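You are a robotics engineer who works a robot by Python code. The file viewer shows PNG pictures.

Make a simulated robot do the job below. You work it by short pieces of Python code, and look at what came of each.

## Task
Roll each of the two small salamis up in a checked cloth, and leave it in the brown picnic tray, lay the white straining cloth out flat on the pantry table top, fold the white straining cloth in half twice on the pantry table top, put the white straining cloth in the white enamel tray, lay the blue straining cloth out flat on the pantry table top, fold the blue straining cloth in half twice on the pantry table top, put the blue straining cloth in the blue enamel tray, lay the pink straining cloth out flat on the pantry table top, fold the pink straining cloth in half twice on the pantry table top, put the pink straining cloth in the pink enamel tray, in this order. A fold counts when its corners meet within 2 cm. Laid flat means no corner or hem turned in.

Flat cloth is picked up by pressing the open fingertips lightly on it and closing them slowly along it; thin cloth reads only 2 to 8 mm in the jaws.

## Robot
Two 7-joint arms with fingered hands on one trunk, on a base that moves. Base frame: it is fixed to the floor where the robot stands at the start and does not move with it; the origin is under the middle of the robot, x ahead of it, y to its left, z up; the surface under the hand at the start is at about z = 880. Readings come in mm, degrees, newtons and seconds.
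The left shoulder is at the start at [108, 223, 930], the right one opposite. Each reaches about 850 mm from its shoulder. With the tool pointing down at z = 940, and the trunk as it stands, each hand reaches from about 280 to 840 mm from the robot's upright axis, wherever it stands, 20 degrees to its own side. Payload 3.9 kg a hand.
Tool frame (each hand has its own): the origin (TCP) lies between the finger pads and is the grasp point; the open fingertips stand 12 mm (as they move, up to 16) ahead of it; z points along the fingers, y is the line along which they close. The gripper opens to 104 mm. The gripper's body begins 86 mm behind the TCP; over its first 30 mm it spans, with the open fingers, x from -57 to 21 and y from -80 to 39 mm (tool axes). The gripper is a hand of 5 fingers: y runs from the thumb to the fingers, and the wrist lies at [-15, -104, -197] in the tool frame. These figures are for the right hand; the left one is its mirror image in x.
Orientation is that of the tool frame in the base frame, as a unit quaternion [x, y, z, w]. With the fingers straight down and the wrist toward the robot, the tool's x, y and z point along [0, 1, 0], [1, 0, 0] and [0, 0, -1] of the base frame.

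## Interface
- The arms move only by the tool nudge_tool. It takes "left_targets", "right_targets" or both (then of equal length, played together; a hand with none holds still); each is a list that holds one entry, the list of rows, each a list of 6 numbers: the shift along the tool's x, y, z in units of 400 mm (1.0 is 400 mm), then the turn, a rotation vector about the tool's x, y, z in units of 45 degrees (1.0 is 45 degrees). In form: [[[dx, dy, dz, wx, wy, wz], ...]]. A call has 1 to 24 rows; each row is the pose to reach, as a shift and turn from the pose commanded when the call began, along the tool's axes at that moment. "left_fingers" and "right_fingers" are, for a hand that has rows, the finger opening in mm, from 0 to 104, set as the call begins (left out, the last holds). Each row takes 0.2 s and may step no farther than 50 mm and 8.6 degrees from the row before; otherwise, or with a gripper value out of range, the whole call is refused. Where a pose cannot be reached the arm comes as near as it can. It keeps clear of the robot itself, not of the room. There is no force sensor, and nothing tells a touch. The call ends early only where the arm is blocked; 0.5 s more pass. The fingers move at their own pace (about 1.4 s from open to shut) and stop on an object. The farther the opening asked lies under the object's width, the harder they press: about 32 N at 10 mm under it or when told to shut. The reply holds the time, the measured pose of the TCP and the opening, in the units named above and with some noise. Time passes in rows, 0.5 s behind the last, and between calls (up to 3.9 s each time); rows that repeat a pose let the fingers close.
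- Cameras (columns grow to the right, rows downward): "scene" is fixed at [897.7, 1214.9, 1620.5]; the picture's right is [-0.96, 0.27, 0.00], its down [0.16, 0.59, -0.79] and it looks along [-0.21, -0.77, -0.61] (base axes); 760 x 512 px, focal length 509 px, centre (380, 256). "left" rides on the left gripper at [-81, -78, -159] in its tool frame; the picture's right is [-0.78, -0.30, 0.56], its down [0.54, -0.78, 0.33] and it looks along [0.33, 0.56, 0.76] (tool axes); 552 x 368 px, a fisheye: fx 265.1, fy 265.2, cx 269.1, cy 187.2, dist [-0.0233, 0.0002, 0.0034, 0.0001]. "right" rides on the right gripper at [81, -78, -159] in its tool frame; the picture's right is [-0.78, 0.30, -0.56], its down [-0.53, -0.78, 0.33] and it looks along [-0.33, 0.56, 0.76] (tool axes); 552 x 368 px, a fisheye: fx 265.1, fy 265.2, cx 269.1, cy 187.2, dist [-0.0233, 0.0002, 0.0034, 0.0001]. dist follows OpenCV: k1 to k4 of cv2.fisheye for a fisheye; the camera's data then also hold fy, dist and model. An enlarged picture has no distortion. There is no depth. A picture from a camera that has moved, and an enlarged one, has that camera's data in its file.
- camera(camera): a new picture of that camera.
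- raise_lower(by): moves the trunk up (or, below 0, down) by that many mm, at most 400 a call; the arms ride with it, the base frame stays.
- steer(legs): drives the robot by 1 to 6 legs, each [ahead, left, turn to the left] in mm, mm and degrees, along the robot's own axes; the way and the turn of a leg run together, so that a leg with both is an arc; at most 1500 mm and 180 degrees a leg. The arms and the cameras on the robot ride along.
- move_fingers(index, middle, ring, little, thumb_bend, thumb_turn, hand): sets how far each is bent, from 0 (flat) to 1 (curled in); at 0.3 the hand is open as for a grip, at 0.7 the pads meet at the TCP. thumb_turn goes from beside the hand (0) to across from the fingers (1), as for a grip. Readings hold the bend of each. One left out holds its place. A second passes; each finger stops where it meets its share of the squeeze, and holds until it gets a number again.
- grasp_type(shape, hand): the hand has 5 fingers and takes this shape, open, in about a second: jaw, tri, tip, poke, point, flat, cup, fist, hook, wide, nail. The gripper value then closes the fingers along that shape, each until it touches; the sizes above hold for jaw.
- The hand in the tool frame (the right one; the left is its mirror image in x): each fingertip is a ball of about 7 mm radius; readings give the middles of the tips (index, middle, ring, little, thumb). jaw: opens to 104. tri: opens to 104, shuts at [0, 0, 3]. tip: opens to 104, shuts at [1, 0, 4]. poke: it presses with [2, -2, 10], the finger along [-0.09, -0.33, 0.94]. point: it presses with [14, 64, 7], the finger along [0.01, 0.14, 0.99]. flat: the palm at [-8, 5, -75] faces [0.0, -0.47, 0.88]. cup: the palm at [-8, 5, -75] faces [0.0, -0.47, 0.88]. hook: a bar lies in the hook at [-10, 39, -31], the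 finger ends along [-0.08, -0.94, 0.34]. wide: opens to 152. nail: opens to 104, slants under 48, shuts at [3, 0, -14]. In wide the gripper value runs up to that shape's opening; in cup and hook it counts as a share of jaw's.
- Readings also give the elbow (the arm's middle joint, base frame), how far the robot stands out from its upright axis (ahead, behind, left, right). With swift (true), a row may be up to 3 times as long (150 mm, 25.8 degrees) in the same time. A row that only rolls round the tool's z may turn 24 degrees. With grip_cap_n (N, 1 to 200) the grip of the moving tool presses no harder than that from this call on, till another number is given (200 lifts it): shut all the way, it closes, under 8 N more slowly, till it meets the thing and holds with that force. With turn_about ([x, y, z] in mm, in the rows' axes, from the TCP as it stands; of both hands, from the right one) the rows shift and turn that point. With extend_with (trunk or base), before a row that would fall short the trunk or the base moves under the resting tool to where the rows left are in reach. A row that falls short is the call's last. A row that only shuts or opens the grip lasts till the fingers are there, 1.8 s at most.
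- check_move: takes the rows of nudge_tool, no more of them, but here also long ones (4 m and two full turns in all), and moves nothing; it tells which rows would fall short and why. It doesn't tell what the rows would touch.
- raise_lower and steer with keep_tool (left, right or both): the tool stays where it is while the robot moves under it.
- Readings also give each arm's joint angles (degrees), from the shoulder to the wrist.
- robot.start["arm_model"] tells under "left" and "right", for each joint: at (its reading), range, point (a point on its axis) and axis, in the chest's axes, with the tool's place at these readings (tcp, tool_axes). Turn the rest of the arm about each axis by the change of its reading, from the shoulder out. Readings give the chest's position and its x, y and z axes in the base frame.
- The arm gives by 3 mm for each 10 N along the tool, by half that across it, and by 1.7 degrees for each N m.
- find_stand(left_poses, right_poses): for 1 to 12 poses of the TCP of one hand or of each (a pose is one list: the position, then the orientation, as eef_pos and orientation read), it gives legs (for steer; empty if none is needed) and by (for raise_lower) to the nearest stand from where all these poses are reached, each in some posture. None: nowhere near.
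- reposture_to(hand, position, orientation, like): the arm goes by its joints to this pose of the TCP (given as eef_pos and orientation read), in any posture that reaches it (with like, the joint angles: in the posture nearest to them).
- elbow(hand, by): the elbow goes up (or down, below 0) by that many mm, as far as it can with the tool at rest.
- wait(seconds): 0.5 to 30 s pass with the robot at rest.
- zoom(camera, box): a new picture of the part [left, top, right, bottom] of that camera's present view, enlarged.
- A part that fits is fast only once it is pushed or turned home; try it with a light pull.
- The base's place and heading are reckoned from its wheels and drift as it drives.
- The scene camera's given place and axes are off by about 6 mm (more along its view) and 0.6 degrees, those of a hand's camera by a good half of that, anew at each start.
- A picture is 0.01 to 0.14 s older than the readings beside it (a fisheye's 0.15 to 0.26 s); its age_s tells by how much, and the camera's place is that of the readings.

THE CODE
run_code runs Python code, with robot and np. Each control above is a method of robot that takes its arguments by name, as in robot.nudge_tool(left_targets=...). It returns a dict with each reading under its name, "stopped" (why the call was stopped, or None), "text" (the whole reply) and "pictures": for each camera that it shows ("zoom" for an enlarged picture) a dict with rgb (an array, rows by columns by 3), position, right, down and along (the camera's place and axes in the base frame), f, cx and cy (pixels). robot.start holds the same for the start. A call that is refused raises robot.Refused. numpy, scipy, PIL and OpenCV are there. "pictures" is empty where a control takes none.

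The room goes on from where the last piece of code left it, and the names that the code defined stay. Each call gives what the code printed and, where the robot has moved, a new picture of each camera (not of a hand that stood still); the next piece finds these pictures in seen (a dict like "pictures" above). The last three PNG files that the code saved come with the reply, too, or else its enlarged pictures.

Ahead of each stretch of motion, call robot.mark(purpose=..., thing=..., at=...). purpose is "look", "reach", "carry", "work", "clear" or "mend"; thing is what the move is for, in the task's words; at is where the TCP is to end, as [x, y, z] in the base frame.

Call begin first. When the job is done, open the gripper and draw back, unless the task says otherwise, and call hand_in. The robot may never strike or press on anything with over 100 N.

Request:
begin()

```text
The code runs in /workdir/runs/start0.
t: 0.0
left_eef_pos: [466.4, 291.5, 1185.1]
left_orientation: [0.707, 0.707, -0.001, 0.001]
left_gripper_width: 103.6
left_shape: jaw
left_bend: [0.3, 0.3, 0.3, 0.3, 0.3, 0.97]
left_fingertips: [[-6.3, 57.5, 3.7], [10.8, 58.6, 4.4], [28.4, 59.3, 0.1], [43.1, 57.1, -19.3], [-0.2, -59.5, 2.0]]
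left_joint angles: [165.3, 44.1, -79.7, 74.2, 97.0, -115.3, 32.8]
left_elbow: [244.3, 436.6, 1134.9]
right_eef_pos: [481.2, -137.0, 1212.2]
right_orientation: [0.708, 0.707, -0.001, -0.001]
right_gripper_width: 103.8
right_shape: jaw
right_bend: [0.3, 0.3, 0.3, 0.3, 0.3, 0.97]
right_fingertips: [[6.0, 58.4, 2.8], [-10.7, 58.2, 4.3], [-28.1, 59.2, 0.5], [-42.2, 56.6, -19.5], [0.1, -59.0, 1.5]]
right_joint angles: [163.9, 23.0, -75.5, 64.7, 95.7, -115.3, 45.1]
right_elbow: [287.0, -332.5, 1182.5]
trunk travel left (down, up): [-75.0, 316.0]
robot x, y, heading: [-1.7, -2.3, -0.3]
stands out: [557.0, 452.0, 508.0, 408.0]
chest position: [72.5, 0.2, 943.4]
chest axes: [[0.9376, -0.0003, -0.3477], [0.0, 1.0, -0.0007], [0.3477, 0.0007, 0.9376]]
at 0 s; pictures: scene, right, left
```

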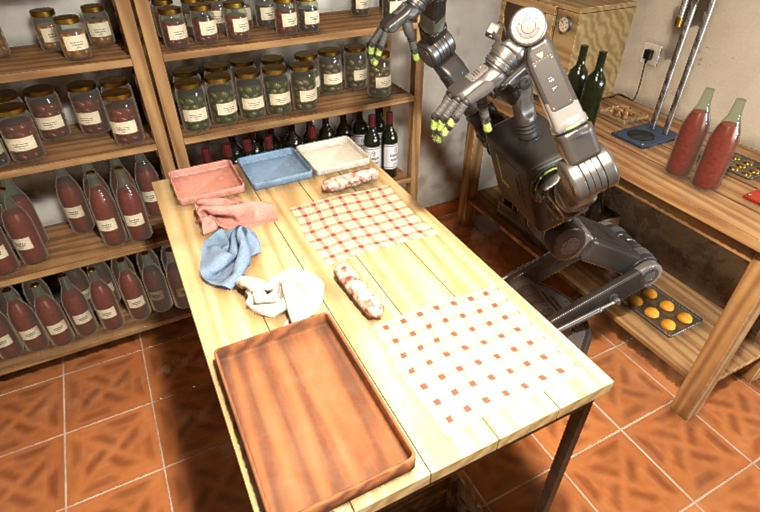

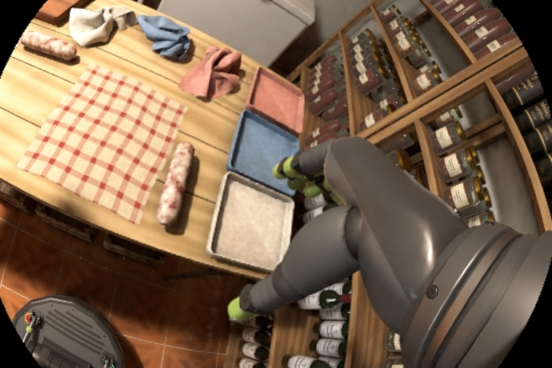

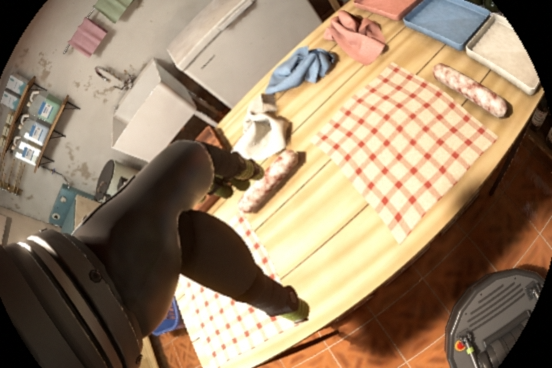

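```python
import numpy as np, cv2, json
from PIL import Image
from scipy.spatial.transform import Rotation as R
print({k:(type(v).__name__) for k,v in robot.start.items()})
print(robot.start['arm_model'])
for k,p in robot.start['pictures'].items():
    print(k,{a:(b if a!='rgb' else b.shape) for a,b in p.items()})
z1=robot.zoom(camera='scene',box=[140,120,460,335])
z2=robot.zoom(camera='scene',box=[190,240,630,512])
print(z1['text'])
print({a:(b if a!='rgb' else b.shape) for a,b in z1['pictures']['zoom'].items()})
```

```text
{'stopped': 'NoneType', 'text': 'str', 't': 'float', 'left_eef_pos': 'list', 'left_orientation': 'list', 'left_gripper_width': 'float', 'left_shape': 'str', 'left_bend': 'list', 'left_fingertips': 'list', 'left_joint angles': 'list', 'left_elbow': 'list', 'right_eef_pos': 'list', 'right_orientation': 'list', 'right_gripper_width': 'float', 'right_shape': 'str', 'right_bend': 'list', 'right_fingertips': 'list', 'right_joint angles': 'list', 'right_elbow': 'list', 'trunk travel left (down, up)': 'list', 'robot x, y, heading': 'list', 'stands out': 'list', 'chest position': 'list', 'chest axes': 'list', 'pictures': 'dict', 'arm_model': 'dict'}
{'left': {'at': [165.28, 44.12, -79.69, 74.17, 97.0, -115.31, 32.81], 'range': [[-66.0, 170.0], [-23.0, 147.0], [-147.0, 147.0], [2.0, 144.0], [-164.0, 164.0], [-115.0, 115.0], [-172.0, 172.0]], 'point': [[37.5, 152.9, 0.1], [37.5, 222.4, 0.2], [55.2, 290.7, 68.5], [96.6, 436.1, 242.1], [104.8, 405.9, 335.8], [114.8, 305.1, 514.8], [161.1, 305.1, 485.2]], 'axis': [[0.0003, -1.0, -0.0007], [-0.9678, -0.0004, 0.2517], [-0.1805, -0.6957, -0.6953], [0.9836, -0.1281, -0.1271], [-0.0486, 0.4903, -0.8702], [-0.2923, -0.8401, -0.457], [-0.8426, 0.0003, 0.5385]], 'slides': [False, False, False, False, False, False, False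], 'tcp': [281.4, 290.1, 366.4], 'tool_axes': [[0.0007, 1.0, 0.0005], [0.9372, -0.0008, 0.3489], [0.3489, 0.0002, -0.9372]]}, 'right': {'at': [163.88, 22.97, -75.49, 64.72, 95.73, -115.29, 45.08], 'range': [[-66.0, 170.0], [-23.0, 147.0], [-147.0, 147.0], [2.0, 144.0], [-164.0, 164.0], [-115.0, 115.0], [-172.0, 172.0]], 'point': [[37.6, -154.2, -0.1], [37.6, -223.7, -0.1], [62.5, -262.1, 86.8], [117.9, -333.9, 298.4], [122.1, -286.8, 385.2], [118.8, -155.4, 543.3], [165.2, -155.3, 513.7]], 'axis': [[0.0003, -1.0, -0.0007], [0.9614, 0.0004, -0.2752], [0.2535, -0.3907, 0.8849], [-0.9576, -0.2311, 0.1722], [-0.0158, 0.6389, 0.7692], [0.3819, -0.7071, 0.5951], [0.8423, 0.0012, -0.5391]], 'slides': [False, False, False, False, False, False, False], 'tcp': [285.4, -140.1, 394.8], 'tool_axes': [[-0.0003, 1.0, 0.0017], [0.9374, -0.0003, 0.3482], [0.3482, 0.0017, -0.9374]]}}
scene {'position': array([ 897.7, 1214.9, 1620.5]), 'right': array([-0.9633,  0.2683,  0.    ]), 'down': array([ 0.163 ,  0.5852, -0.7943]), 'along': array([-0.2131, -0.7652, -0.6075]), 'f': 508.6, 'cx': 380.0, 'cy': 256.0, 'age_s': 0.031, 'rgb': (512, 760, 3)}
right {'position': array([ 401.6,  -57. , 1371.8]), 'right': array([ 0.297 , -0.7769,  0.5553]), 'down': array([-0.7779, -0.5341, -0.3312]), 'along': array([ 0.5538, -0.3337, -0.7629]), 'f': 265.1, 'cx': 269.1, 'cy': 187.2, 'fy': 265.2, 'dist': array([-0.0233,  0.0002,  0.0034,  0.0001]), 'model': 'fisheye', 'age_s': 0.165, 'rgb': (368, 552, 3)}
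left {'position': array([ 388.7,  209.4, 1344.4]), 'right': array([-0.2996, -0.7764, -0.5546]), 'down': array([-0.7759,  0.5365, -0.3319]), 'along': array([ 0.5552,  0.3308, -0.7631]), 'f': 265.1, 'cx': 269.1, 'cy': 187.2, 'fy': 265.2, 'dist': array([-0.0233,  0.0002,  0.0034,  0.0001]), 'model': 'fisheye', 'age_s': 0.177, 'rgb': (368, 552, 3)}
2.37 times; it has an f, cx and cy of its own
{'position': array([ 897.7, 1214.9, 1620.5]), 'right': array([-0.9633,  0.2683,  0.    ]), 'down': array([ 0.163 ,  0.5852, -0.7943]), 'along': array([-0.2131, -0.7652, -0.6075]), 'f': 1207.8, 'cx': 570.0, 'cy': 323.7, 'age_s': 0.031, 'rgb': (512, 760, 3)}
at 0 s; pictures: 002_zoom.png, 003_zoom.png
```

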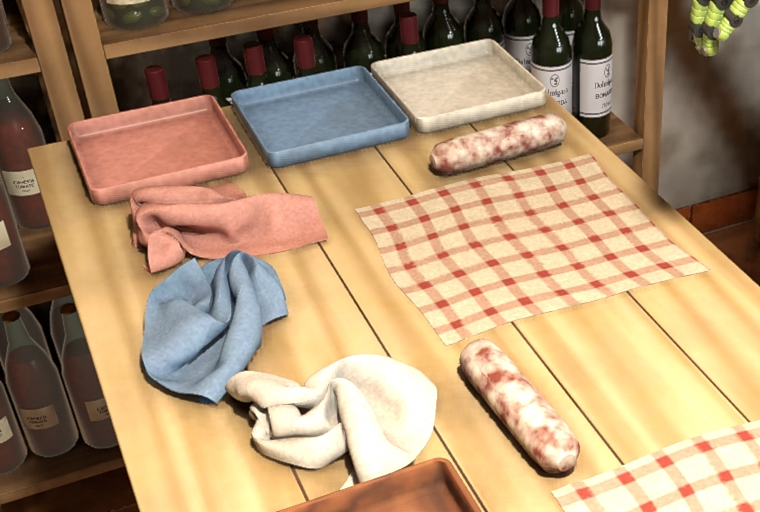

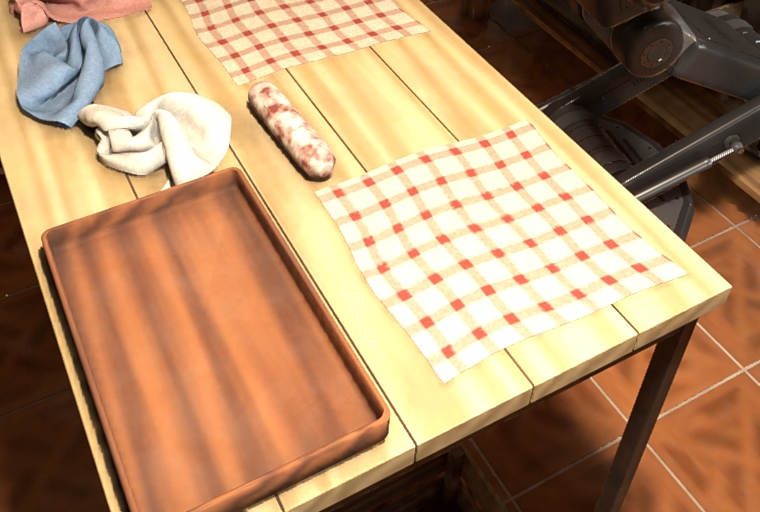

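```python
from PIL import ImageDraw
def ray(p,u,v):
    if p.get('model')=='fisheye':
        x=(u-p['cx'])/p['f']; y=(v-p['cy'])/p['fy']
        td=np.hypot(x,y); k=p['dist']; t=td
        for _ in range(20):
            t=td/(1+k[0]*t**2+k[1]*t**4+k[2]*t**6+k[3]*t**8)
        s=np.sin(t)/max(td,1e-9)
        d=np.array([x*s,y*s,np.cos(t)])
    else:
        d=np.array([(u-p['cx'])/p['f'],(v-p['cy'])/p.get('fy',p['f']),1.])
    w=d[0]*np.array(p['right'])+d[1]*np.array(p['down'])+d[2]*np.array(p['along'])
    return w/np.linalg.norm(w)
def onz(p,u,v,z=880):
    d=ray(p,u,v); o=np.array(p['position']); return o+d*(z-o[2])/d[2]
def proj(p,P):
    P=np.asarray(P,float); q=P-np.array(p['position'])
    x=q@np.array(p['right']); y=q@np.array(p['down']); z=q@np.array(p['along'])
    if p.get('model')=='fisheye':
        r=np.hypot(x,y); t=np.arctan2(r,z); k=p['dist']
        td=t*(1+k[0]*t**2+k[1]*t**4+k[2]*t**6+k[3]*t**8)
        return np.stack([p['cx']+p['f']*td*x/np.maximum(r,1e-9),p['cy']+p['fy']*td*y/np.maximum(r,1e-9)],-1)
    return np.stack([p['cx']+p['f']*x/z,p['cy']+p.get('fy',p['f'])*y/z],-1)
def tri(obs):
    A=np.zeros((3,3));b=np.zeros(3)
    for p,u,v in obs:
        d=ray(p,u,v); M=np.eye(3)-np.outer(d,d); A+=M; b+=M@np.array(p['position'])
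    X=np.linalg.solve(A,b)
    return X,[round(float(np.linalg.norm(np.cross(X-np.array(p['position']),ray(p,u,v)))),1) for p,u,v in obs]
def top(p,xr=(250,1000),yr=(-600,900),z=880,s=1.0,grid=50,name=None,marks=()):
    # picture: up = +x, left = +y
    W=int((yr[1]-yr[0])*s);H=int((xr[1]-xr[0])*s)
    Y=yr[1]-(np.arange(W)+.5)/s; X=xr[1]-(np.arange(H)+.5)/s
    YY,XX=np.meshgrid(Y,X)
    uv=proj(p,np.stack([XX,YY,np.full_like(XX,z)],-1)).astype(np.float32)
    im=cv2.remap(np.ascontiguousarray(p['rgb']),uv[...,0],uv[...,1],cv2.INTER_CUBIC)
    I=Image.fromarray(im)
    d=ImageDraw.Draw(I,'RGBA')
    if grid:
        for x in range(int(np.ceil(xr[0]/grid))*grid,int(xr[1])+1,grid):
            d.line([(0,(xr[1]-x)*s),(W,(xr[1]-x)*s)],fill=(0,0,255,50)); d.text((2,(xr[1]-x)*s-10),str(x),fill=(0,0,255,255))
        for y in range(int(np.ceil(yr[0]/grid))*grid,int(yr[1])+1,grid):
            d.line([((yr[1]-y)*s,0),((yr[1]-y)*s,H)],fill=(0,0,255,50)); d.text(((yr[1]-y)*s+2,2),str(y),fill=(0,0,255,255))
    for m in marks:
        u=(yr[1]-m[1])*s; v=(xr[1]-m[0])*s; d.ellipse([u-3,v-3,u+3,v+3],outline=(0,160,0,255),width=2)
    if name: I.save(name)
    return I
S0=robot.start['pictures']
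top(S0['scene'],name='t1.png',s=0.9);top(S0['right'],name='t2.png',s=0.9);top(S0['left'],name='t3.png',s=0.9)
```

```text
at 0 s; pictures: t1.png, t2.png, t3.png
```

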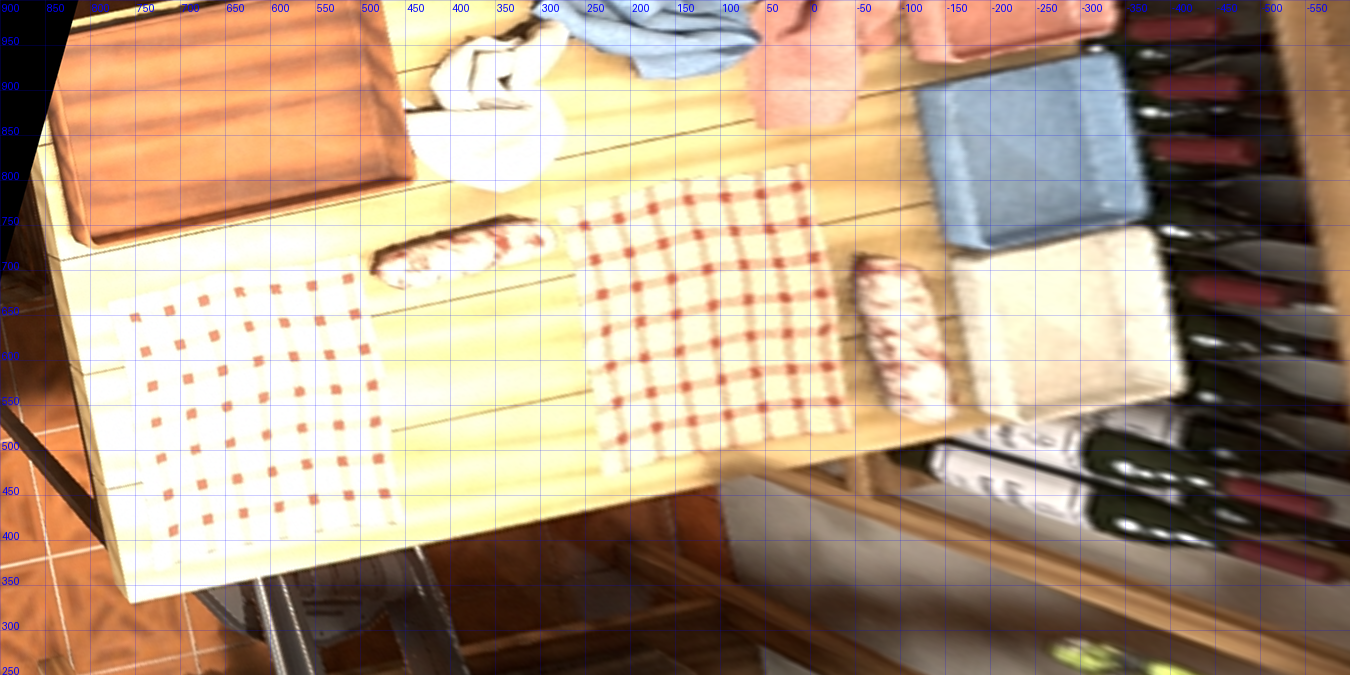

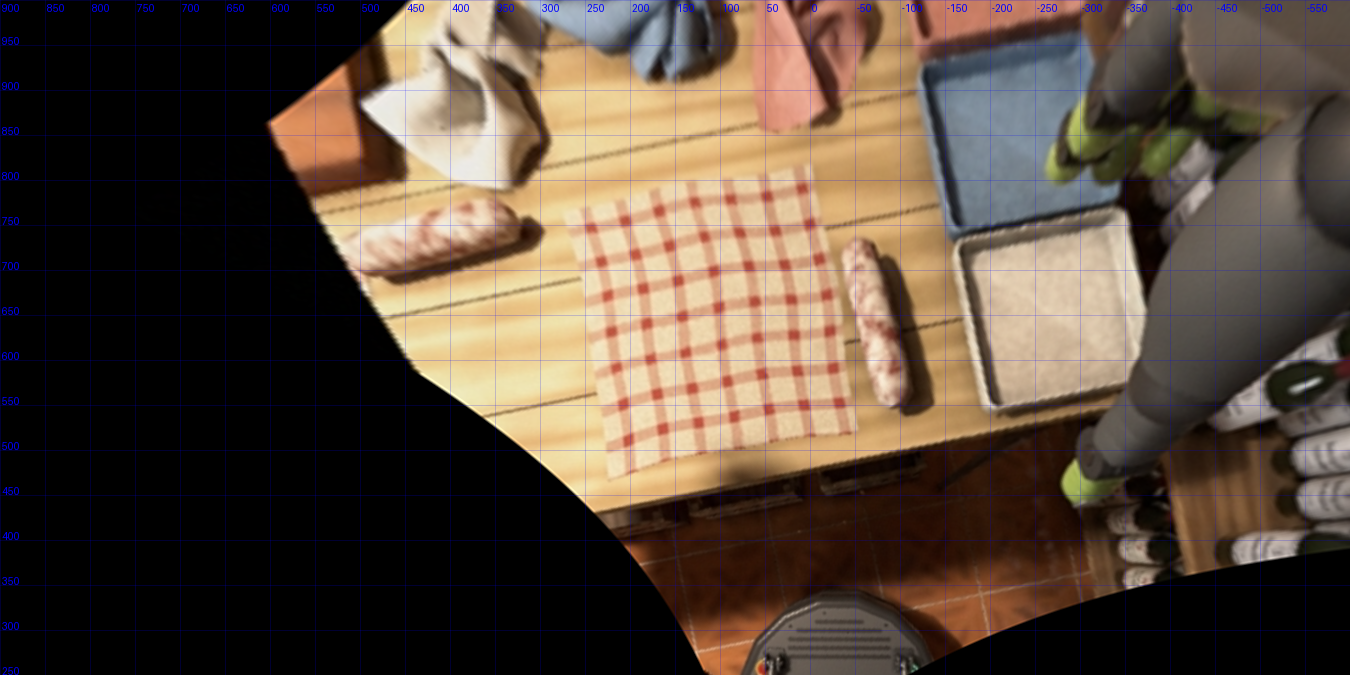

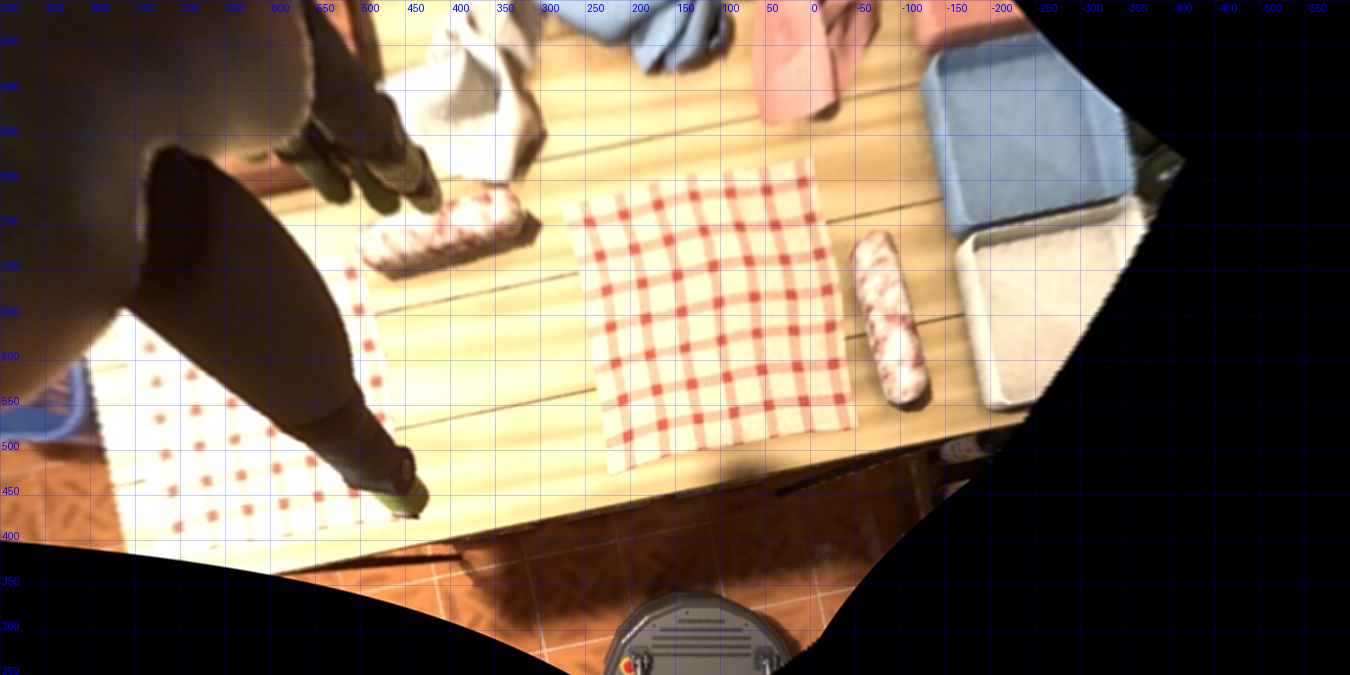

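```python
TH=np.radians(10.5)
EA=np.array([np.cos(TH),np.sin(TH),0]);EL=np.array([-np.sin(TH),np.cos(TH),0]);EZ=np.array([0,0,1.])
MT=np.stack([EA,EL,EZ],1)
def W(p): return MT@np.asarray(p,float)     # table -> base
def T(p): return MT.T@np.asarray(p,float)   # base -> table
def camT(p):
    q=dict(p)
    for k in ('position','right','down','along'): q[k]=T(p[k])
    return q
def ttop(p,xr=(420,1200),yr=(-560,760),**k): return top(camT(p),xr=xr,yr=yr,**k)
ttop(S0['scene'],name='t1.png',s=1);ttop(S0['right'],name='t2.png',s=1);ttop(S0['left'],name='t3.png',s=1)
```

```text
at 0 s; pictures: t1.png, t2.png, t3.png
```

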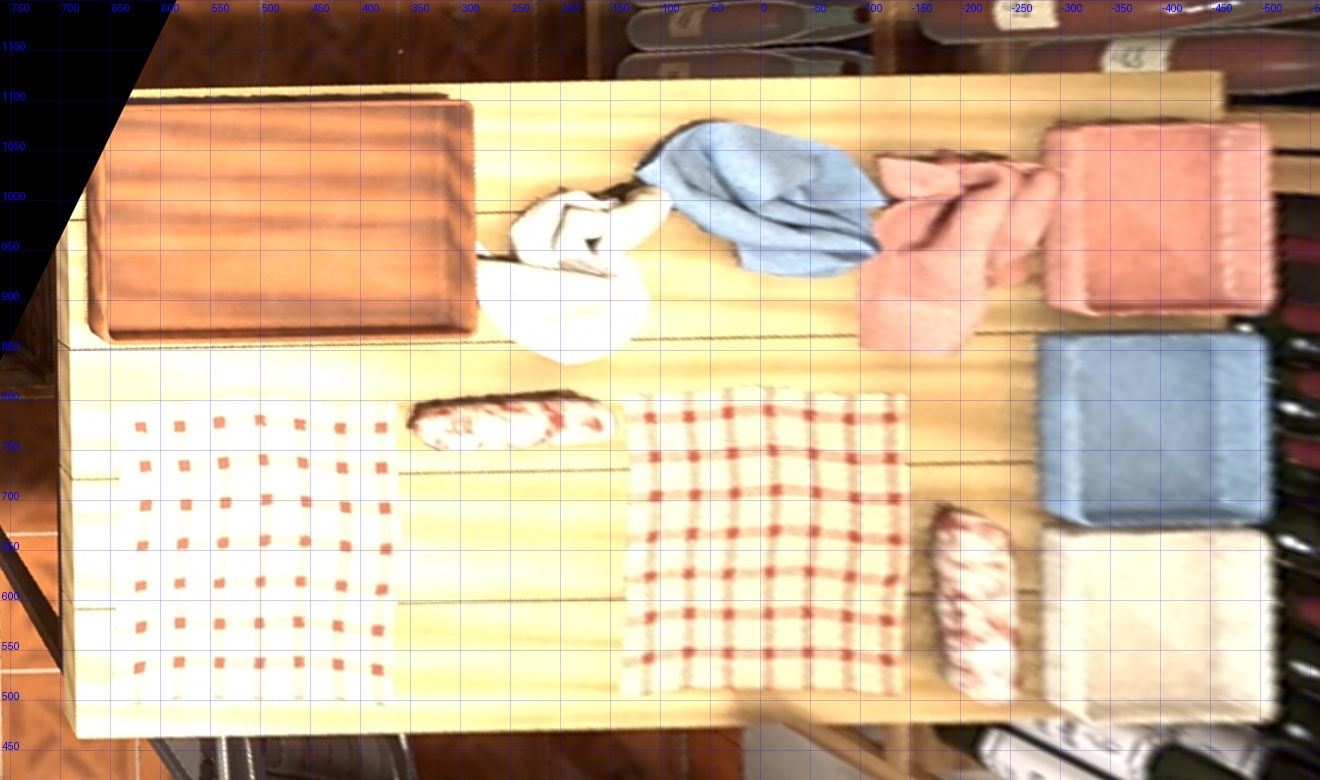

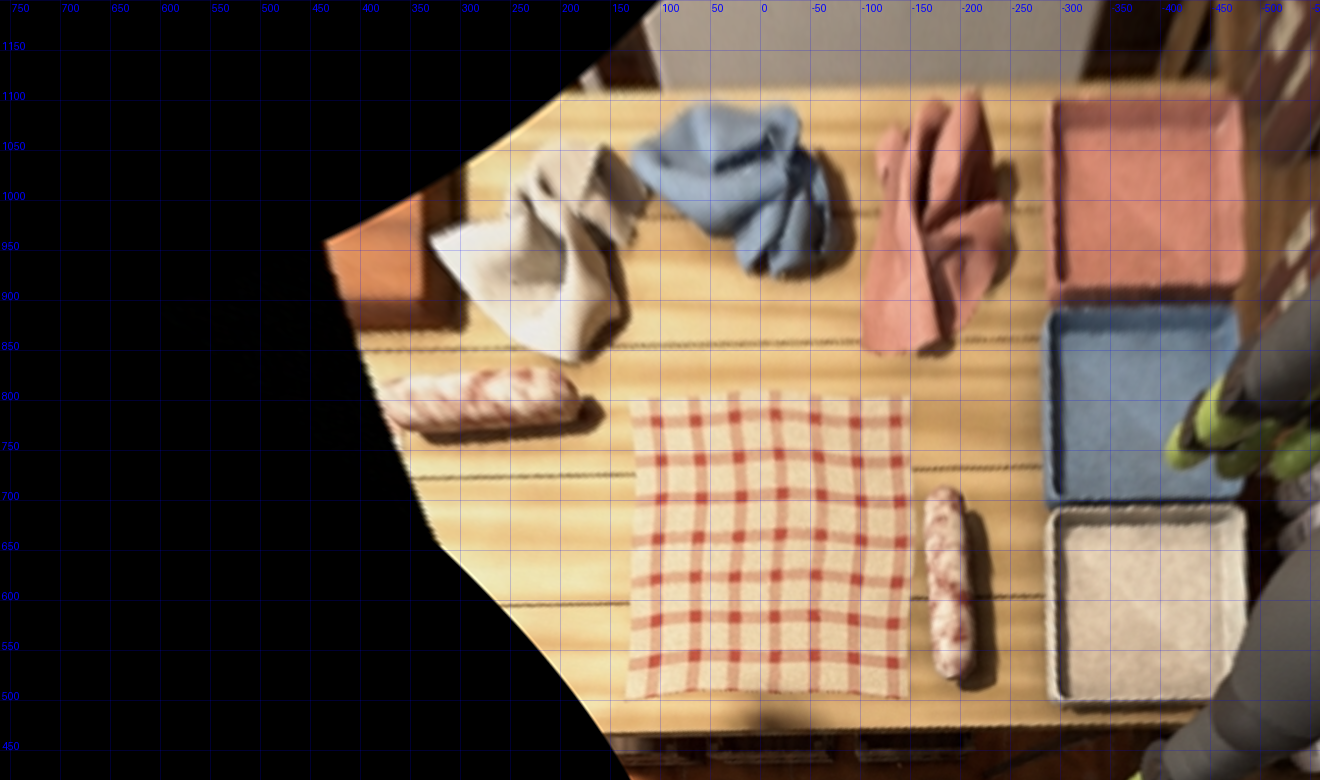

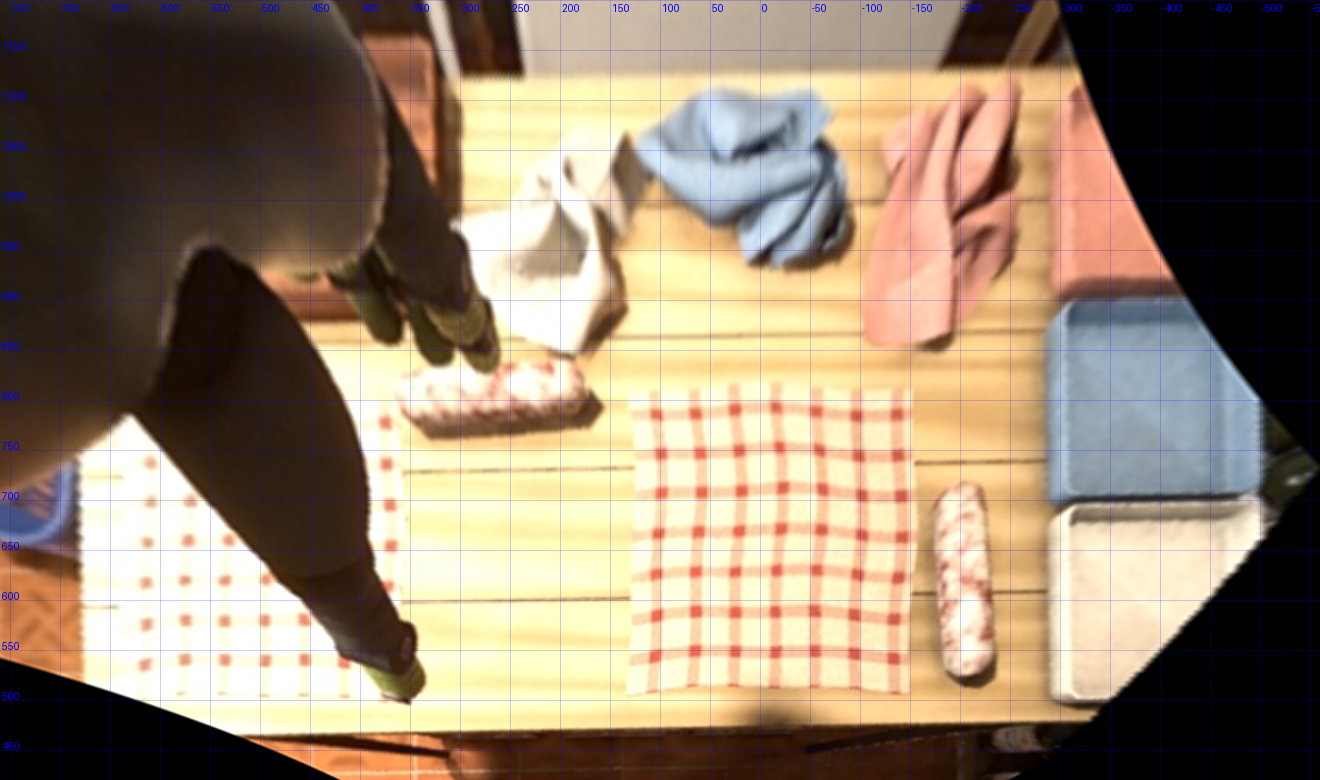

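```python
TH=np.radians(11.5)
EA=np.array([np.cos(TH),np.sin(TH),0]);EL=np.array([-np.sin(TH),np.cos(TH),0])
MT=np.stack([EA,EL,EZ],1)
def Z(cam,box): return robot.zoom(camera=cam,box=list(box))['pictures']['zoom']
za=Z('scene',[180,180,340,330]); zb=Z('right',[55,0,255,120]); zc=Z('scene',[400,0,760,400])
```

```text
at 0 s; pictures: 004_zoom.png, 005_zoom.png, 006_zoom.png
```

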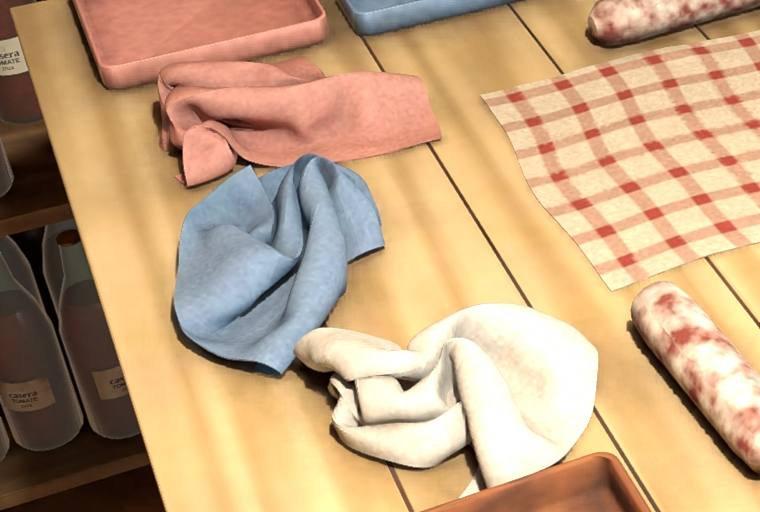

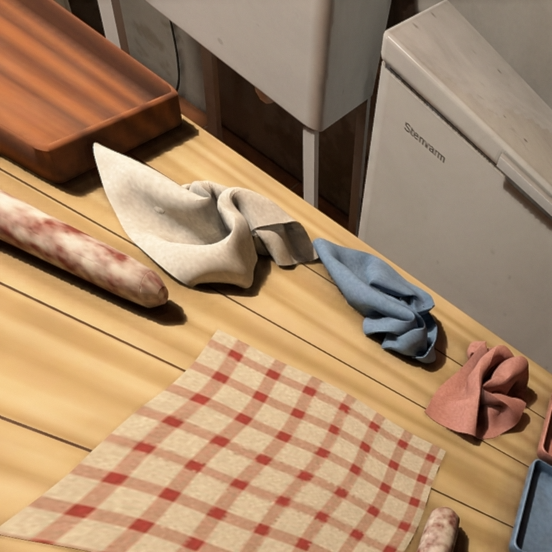

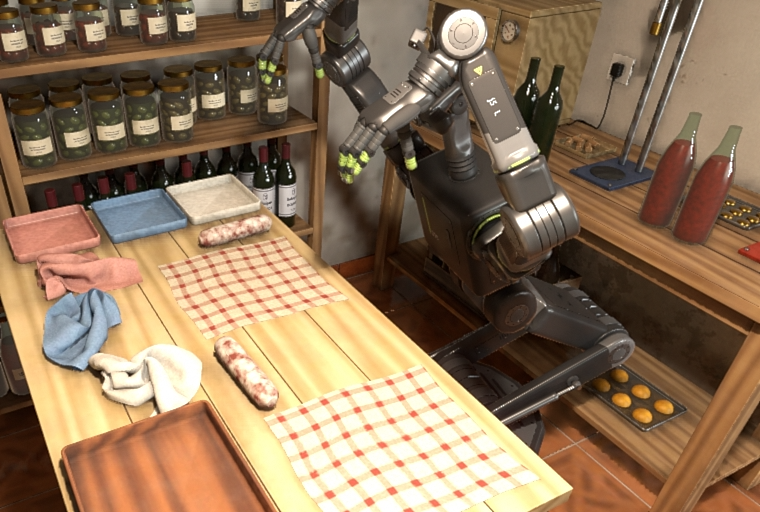

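```python
za=Z('right',[0,230,200,368]); zb=Z('right',[190,60,420,368]); zc=Z('scene',[300,40,460,230])
print(T(tri([(S0['right'],50,297),(S0['left'],514,269)])[0]))
for u,v in [(20,312),(50,297),(90,306),(115,335),(124,360)]:
    print([T(onz(S0['right'],u,v,z)).round() for z in (150,250,350)])
```

```text
[308.27561003 -19.21852746 809.16058645]
[array([ 91., 247., 150.]), array([115., 215., 250.]), array([139., 184., 350.])]
[array([215., 119., 150.]), array([229.,  98., 250.]), array([242.,  77., 350.])]
[array([245., -69., 150.]), array([257., -74., 250.]), array([268., -80., 350.])]
[array([ 153., -202.,  150.]), array([ 172., -197.,  250.]), array([ 190., -191.,  350.])]
[array([  46., -259.,  150.]), array([  74., -249.,  250.]), array([ 101., -239.,  350.])]
at 0 s; pictures: 007_zoom.png, 008_zoom.png, 009_zoom.png
```

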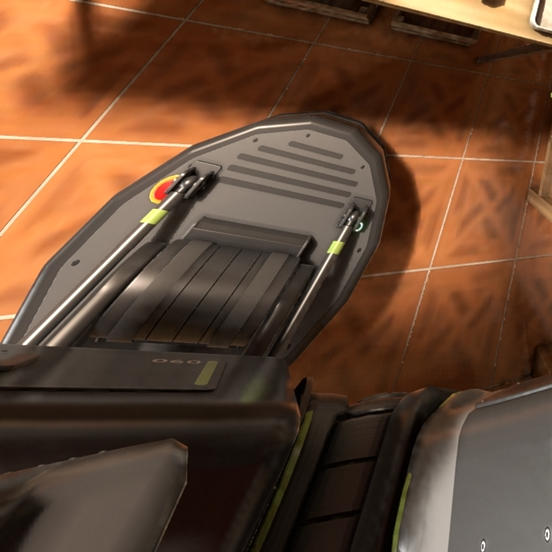

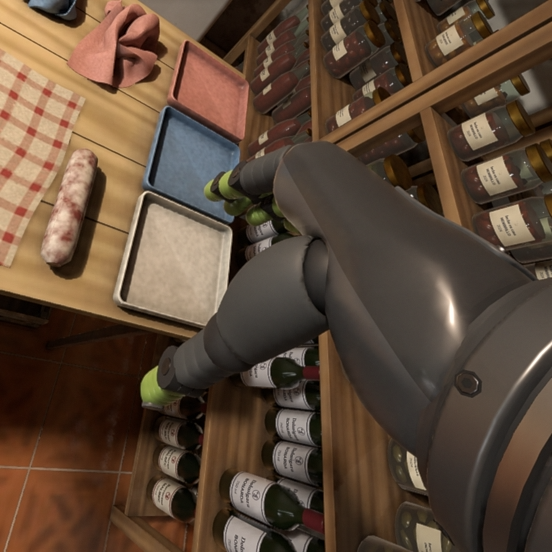

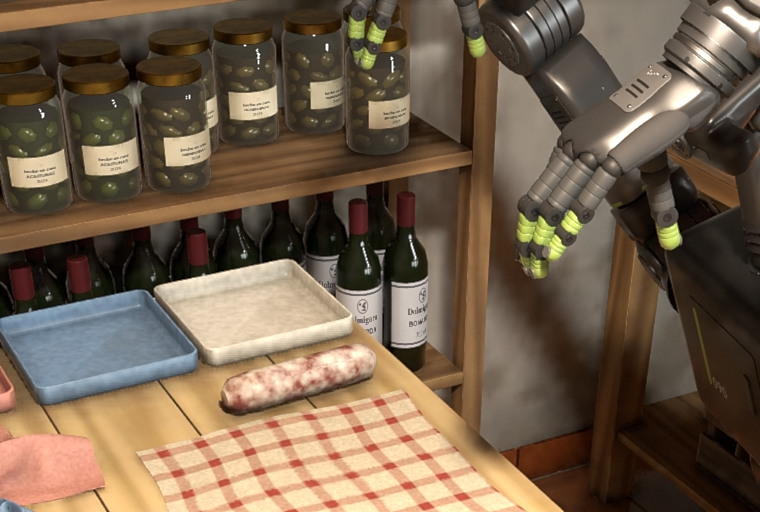

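```python
def plane(p,a,b):
    n=np.cross(ray(p,*a),ray(p,*b)); n/=np.linalg.norm(n); return n,n@np.array(p['position'])
def line2(pl1,pl2):
    d=np.cross(pl1[0],pl2[0]); d/=np.linalg.norm(d)
    X=np.linalg.solve(np.stack([pl1[0],pl2[0],EA]),[pl1[1],pl2[1],600])
    return T(X).round(),T(d).round(3)
print('shelf',line2(plane(zb,(310,20),(324,500)),plane(zc,(0,240),(470,153))))
print('shelf end',T(onz(zc,470,153,960)))
# white tray rim corners
print('tray',[ (T(X).round(),e) for X,e in [tri([(zb,143,192),(zc,204,352)]),tri([(zb,115,299),(zc,353,314)])]])
# salami A ends
print('salA',[ (T(X).round(),e) for X,e in [tri([(zb,84,163),(zc,238,397)]),tri([(zb,57,250),(zc,358,361)])]])
for z in (900,902): print(T(onz(zb,84,163,z)).round(),T(onz(zb,57,250,z)).round(),T(onz(zc,238,397,z)).round(),T(onz(zc,358,361,z)).round())
AM=robot.start['arm_model']
def fk(h,q,chest=None):
    m=AM[h]; Rm=np.eye(3); t=np.zeros(3); pts=[]; axs=[]
    for i in range(7):
        a=np.array(m['axis'][i]); a=a/np.linalg.norm(a); p=np.array(m['point'][i])
        pts.append(Rm@p+t); axs.append(Rm@a)
        Ri=R.from_rotvec(a*np.radians(q[i]-m['at'][i])).as_matrix()
        t=Rm@(p-Ri@p)+t; Rm=Rm@Ri
    P=Rm@np.array(m['tcp'])+t; O=Rm@np.array(m['tool_axes']).T
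    pts=np.array(pts);axs=np.array(axs)
    if chest is not None:
        cp,cR=chest; P=cp+cR@P; O=cR@O; pts=pts@cR.T+cp; axs=axs@cR.T
    return P,O,pts,axs
def chest_of(r): return np.array(r['chest position']),np.array(r['chest axes']).T
for h in ('left','right'):
    P,O,pts,axs=fk(h,robot.start[h+'_joint angles'],chest_of(robot.start)); print(P.round(),O.round(2),pts.round())
za=Z('left',[400,30,552,150]); zb2=Z('left',[210,100,330,220]); zc2=Z('scene',[310,240,410,330])
```

```text
shelf (array([ 600., -742.,  879.]), array([-1.   , -0.017, -0.01 ]))
shelf end [ 189.64077617 -547.45654256  960.        ]
tray [(array([ 671., -300.,  893.]), [1.4, 1.4]), (array([ 490., -295.,  902.]), [0.2, 0.2])]
salA [(array([ 675., -197.,  891.]), [1.1, 1.1]), (array([ 531., -202.,  896.]), [1.6, 1.6])]
[ 671. -197.  900.] [ 531. -202.  900.] [ 680. -180.  900.] [ 533. -194.  900.]
[ 670. -196.  902.] [ 531. -202.  902.] [ 682. -177.  902.] [ 535. -190.  902.]
[ 464.  290. 1189.] [[ 0.  1.  0.]
 [ 1. -0.  0.]
 [ 0.  0. -1.]] [[ 108.  153.  930.]
 [ 108.  223.  930.]
 [ 148.  291.  988.]
 [ 247.  436. 1137.]
 [ 287.  406. 1222.]
 [ 359.  305. 1386.]
 [ 392.  305. 1342.]]
[ 477. -140. 1215.] [[ 0.  1.  0.]
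 [ 1. -0.  0.]
 [ 0.  0. -1.]] [[ 108. -154.  930.]
 [ 108. -224.  930.]
 [ 161. -262. 1003.]
 [ 287. -334. 1182.]
 [ 321. -287. 1262.]
 [ 373. -155. 1412.]
 [ 406. -155. 1368.]]
at 0 s; pictures: 010_zoom.png, 011_zoom.png, 012_zoom.png
```

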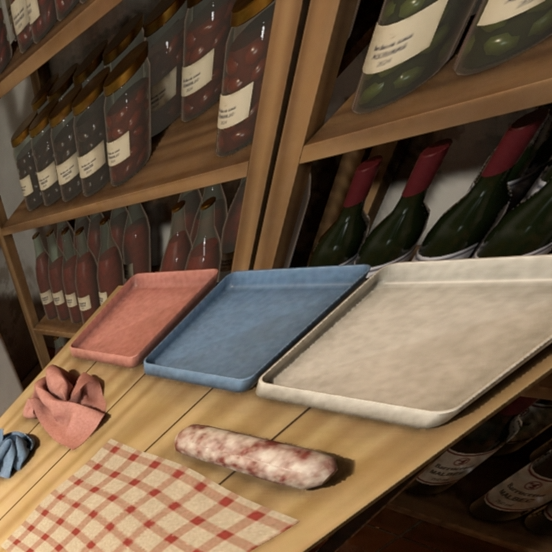

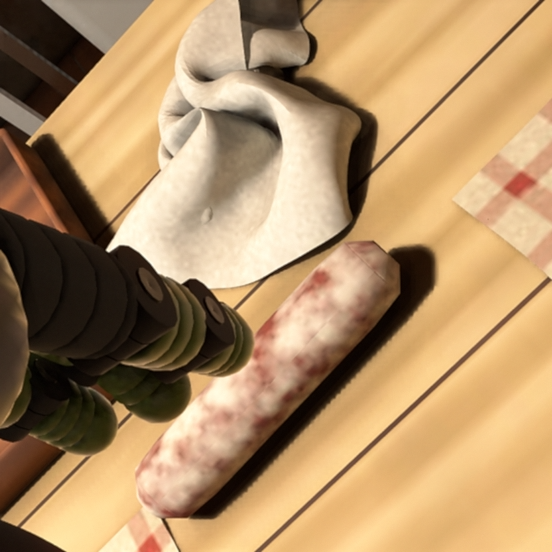

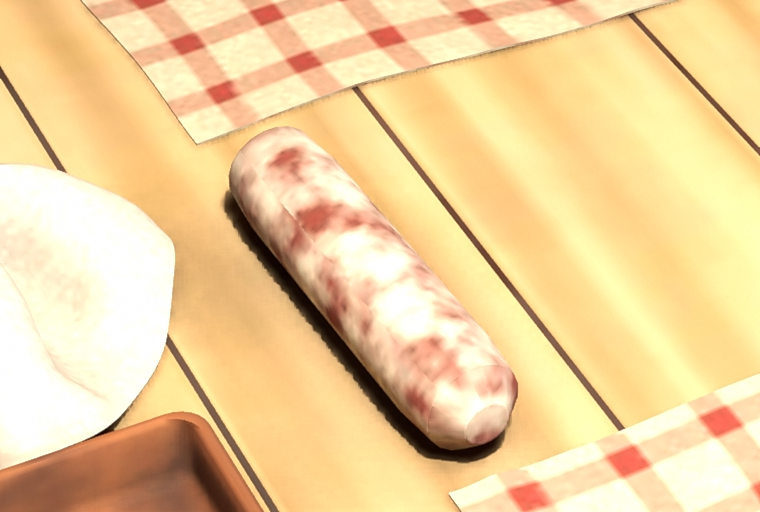

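```python
from scipy.optimize import least_squares
R0=np.array([[0,1,0],[1,0,0],[0,0,-1.]]).T
def ori(yaw=0,pitch=0,roll=0):
    # table frame; yaw about up, pitch>0 tips the fingers forward, roll about the finger-ward horizontal axis
    return R.from_euler('z',yaw,degrees=True).as_matrix()@R.from_euler('x',roll,degrees=True).as_matrix()@R.from_euler('y',-pitch,degrees=True).as_matrix()@R0
def ik(h,P,O,chest,q0=None):
    m=AM[h]; lo=np.array(m['range'])[:,0]+2; hi=np.array(m['range'])[:,1]-2
    q0=np.clip(np.array(q0 if q0 is not None else [60,35,-60,90,80,-50,30.]),lo+1,hi-1)
    def f(q):
        p,o,_,_=fk(h,q,chest)
        return np.r_[p-P,R.from_matrix(o@O.T).as_rotvec()*200,(q-q0)*0.01]
    s=least_squares(f,q0,bounds=(lo,hi))
    p,o,pts,_=fk(h,s.x,chest)
    return s.x,np.linalg.norm(s.fun[:6]),pts[3]
cp,cR=chest_of(robot.start)
for a0 in (80,130,170):
  for up in (150,280):
    ch=(cp+[a0,0,up],cR); print('stand',a0,up)
    for nm,P,O in [('near',[520,-110,892],ori(25)),('far',[830,-110,892],ori(25)),('sal',[603,-190,900],ori(90)),('flat',[520,-10,880],ori(15,28)),('flat2',[760,-10,880],ori(15,28)),('tray',[985,0,905],ori(0,25)),('hi',[600,-130,1250],ori(25,45))]:
        q,e,el=ik('right',np.array(P,float),O,ch); print('  ',nm,q.round(),round(e,1),el.round())
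I1=ttop(S0['right'],xr=(480,880),yr=(-300,400),z=900,s=1.5);I2=ttop(S0['left'],xr=(480,880),yr=(-300,400),z=900,s=1.5);I3=ttop(S0['scene'],xr=(480,880),yr=(-300,400),z=900,s=1.5)
I1.save('t1.png');I2.save('t2.png');I3.save('t3.png')
```

```text
stand 80 150
   near [ 82.  46. -57. 141.  54. -93.  56.] 0.0 [ 404. -448.  976.]
   far [ 99.  22. -66.  64.  64. -66.  13.] 0.0 [ 494. -331. 1030.]
   sal [ 81.  49. -45. 100. 101. -88. -44.] 0.0 [ 392. -460.  982.]
   flat [  99.   22. -101.  142.    9. -105.   98.] 11.6 [ 492. -329. 1015.]
   flat2 [ 75.  21. -58. 101.  10. -67.  51.] 0.0 [ 448. -324.  907.]
   tray [105. -15. -78.   7.  36. -30.  46.] 19.9 [ 498. -121. 1055.]
   hi [113.  47. -37. 125.  61. -81.  46.] 0.0 [ 419. -455. 1109.]
stand 80 280
   near [ 58.  47. -61. 135.  29. -79.  50.] 0.0 [ 340. -450. 1029.]
   far [ 88.  21. -70.  58.  59. -53.  11.] 0.0 [ 481. -322. 1101.]
   sal [ 69.  49. -52.  96.  95. -75. -55.] 0.0 [ 366. -461. 1071.]
   flat [ 33.  26. -66. 131. -31. -74.  58.] 0.0 [ 263. -351.  917.]
   flat2 [ 58.  17. -55.  90.  -5. -51.  51.] 0.0 [ 393. -303.  967.]
   tray [ 92. -14. -64.   7.   1. -21.  64.] 40.5 [ 488. -126. 1121.]
   hi [ 85.  52. -31. 141.  44. -73.  49.] 0.0 [ 384. -475. 1135.]
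stand 130 150
   near [ 166.   28. -145.  142.   63.  -33.   94.] 29.0 [ 419. -365. 1315.]
   far [ 96.  29. -65.  80.  61. -71.  22.] 0.0 [ 526. -367. 1015.]
   sal [ 76.  55. -43. 112. 103. -85. -39.] 0.0 [ 411. -484.  982.]
   flat [  49.    7.  -74.  142.  -31. -113.   46.] 36.0 [ 402. -246.  797.]
   flat2 [ 71.  23. -58. 112.   7. -74.  53.] 0.0 [ 483. -335.  893.]
   tray [101.  -2. -76.  39.  24. -48.  58.] 0.0 [ 561. -192. 1035.]
   hi [117.  49. -34. 132.  66. -86.  52.] 0.0 [ 457. -464. 1123.]
stand 130 280
   near [ 73.  52. -84. 142.  26. -77.  66.] 7.4 [ 414. -468. 1080.]
   far [ 84.  28. -68.  76.  53. -57.  21.] 0.0 [ 508. -361. 1084.]
   sal [ 64.  56. -52. 108.  95. -70. -51.] 0.0 [ 384. -486. 1078.]
   flat [ 28.  27. -71. 135. -40. -78.  59.] 0.0 [ 286. -355.  913.]
   flat2 [ 53.  20. -55. 101.  -9. -57.  53.] 0.0 [ 416. -318.  952.]
   tray [ 93. -12. -89.  15.  23. -29.  69.] 0.0 [ 540. -135. 1119.]
   hi [ 162.   69. -111.  142.   55.  -46.   72.] 28.0 [ 327. -522. 1314.]
stand 170 150
   near [ 168.   24. -143.  142.   77.  -32.   87.] 54.6 [ 453. -346. 1329.]
   far [ 93.  33. -63.  92.  59. -74.  28.] 0.0 [ 552. -389. 1006.]
   sal [ 73.  60. -41. 121. 104. -82. -36.] 0.0 [ 426. -501.  987.]
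   flat [ 134.  -21. -119.  142.   52. -112.  157.] 47.4 [ 555.  -90. 1194.]
   flat2 [ 68.  24. -59. 120.   4. -80.  55.] 0.0 [ 512. -340.  882.]
   tray [ 96.   5. -70.  58.  17. -60.  61.] 0.0 [ 598. -232. 1007.]
   hi [122.  50. -33. 137.  71. -90.  57.] 0.0 [ 487. -469. 1140.]
stand 170 280
   near [ 123.   33. -140.  142.   23.  -59.  109.] 34.8 [ 557. -389. 1260.]
   far [ 80.  32. -66.  88.  48. -61.  27.] 0.0 [ 529. -383. 1073.]
   sal [ 61.  61. -52. 117.  94. -66. -48.] 0.0 [ 399. -504. 1090.]
   flat [ 25.  28. -77. 138. -47. -81.  61.] 0.0 [ 305. -358.  912.]
   flat2 [ 49.  21. -56. 109. -13. -61.  54.] 0.0 [ 435. -328.  942.]
   tray [ 85.   1. -73.  47.   5. -47.  70.] 0.0 [ 578. -210. 1078.]
   hi [ 168.   70. -108.  142.   72.  -48.   63.] 49.8 [ 352. -525. 1316.]
at 0 s; pictures: t1.png, t2.png, t3.png
```

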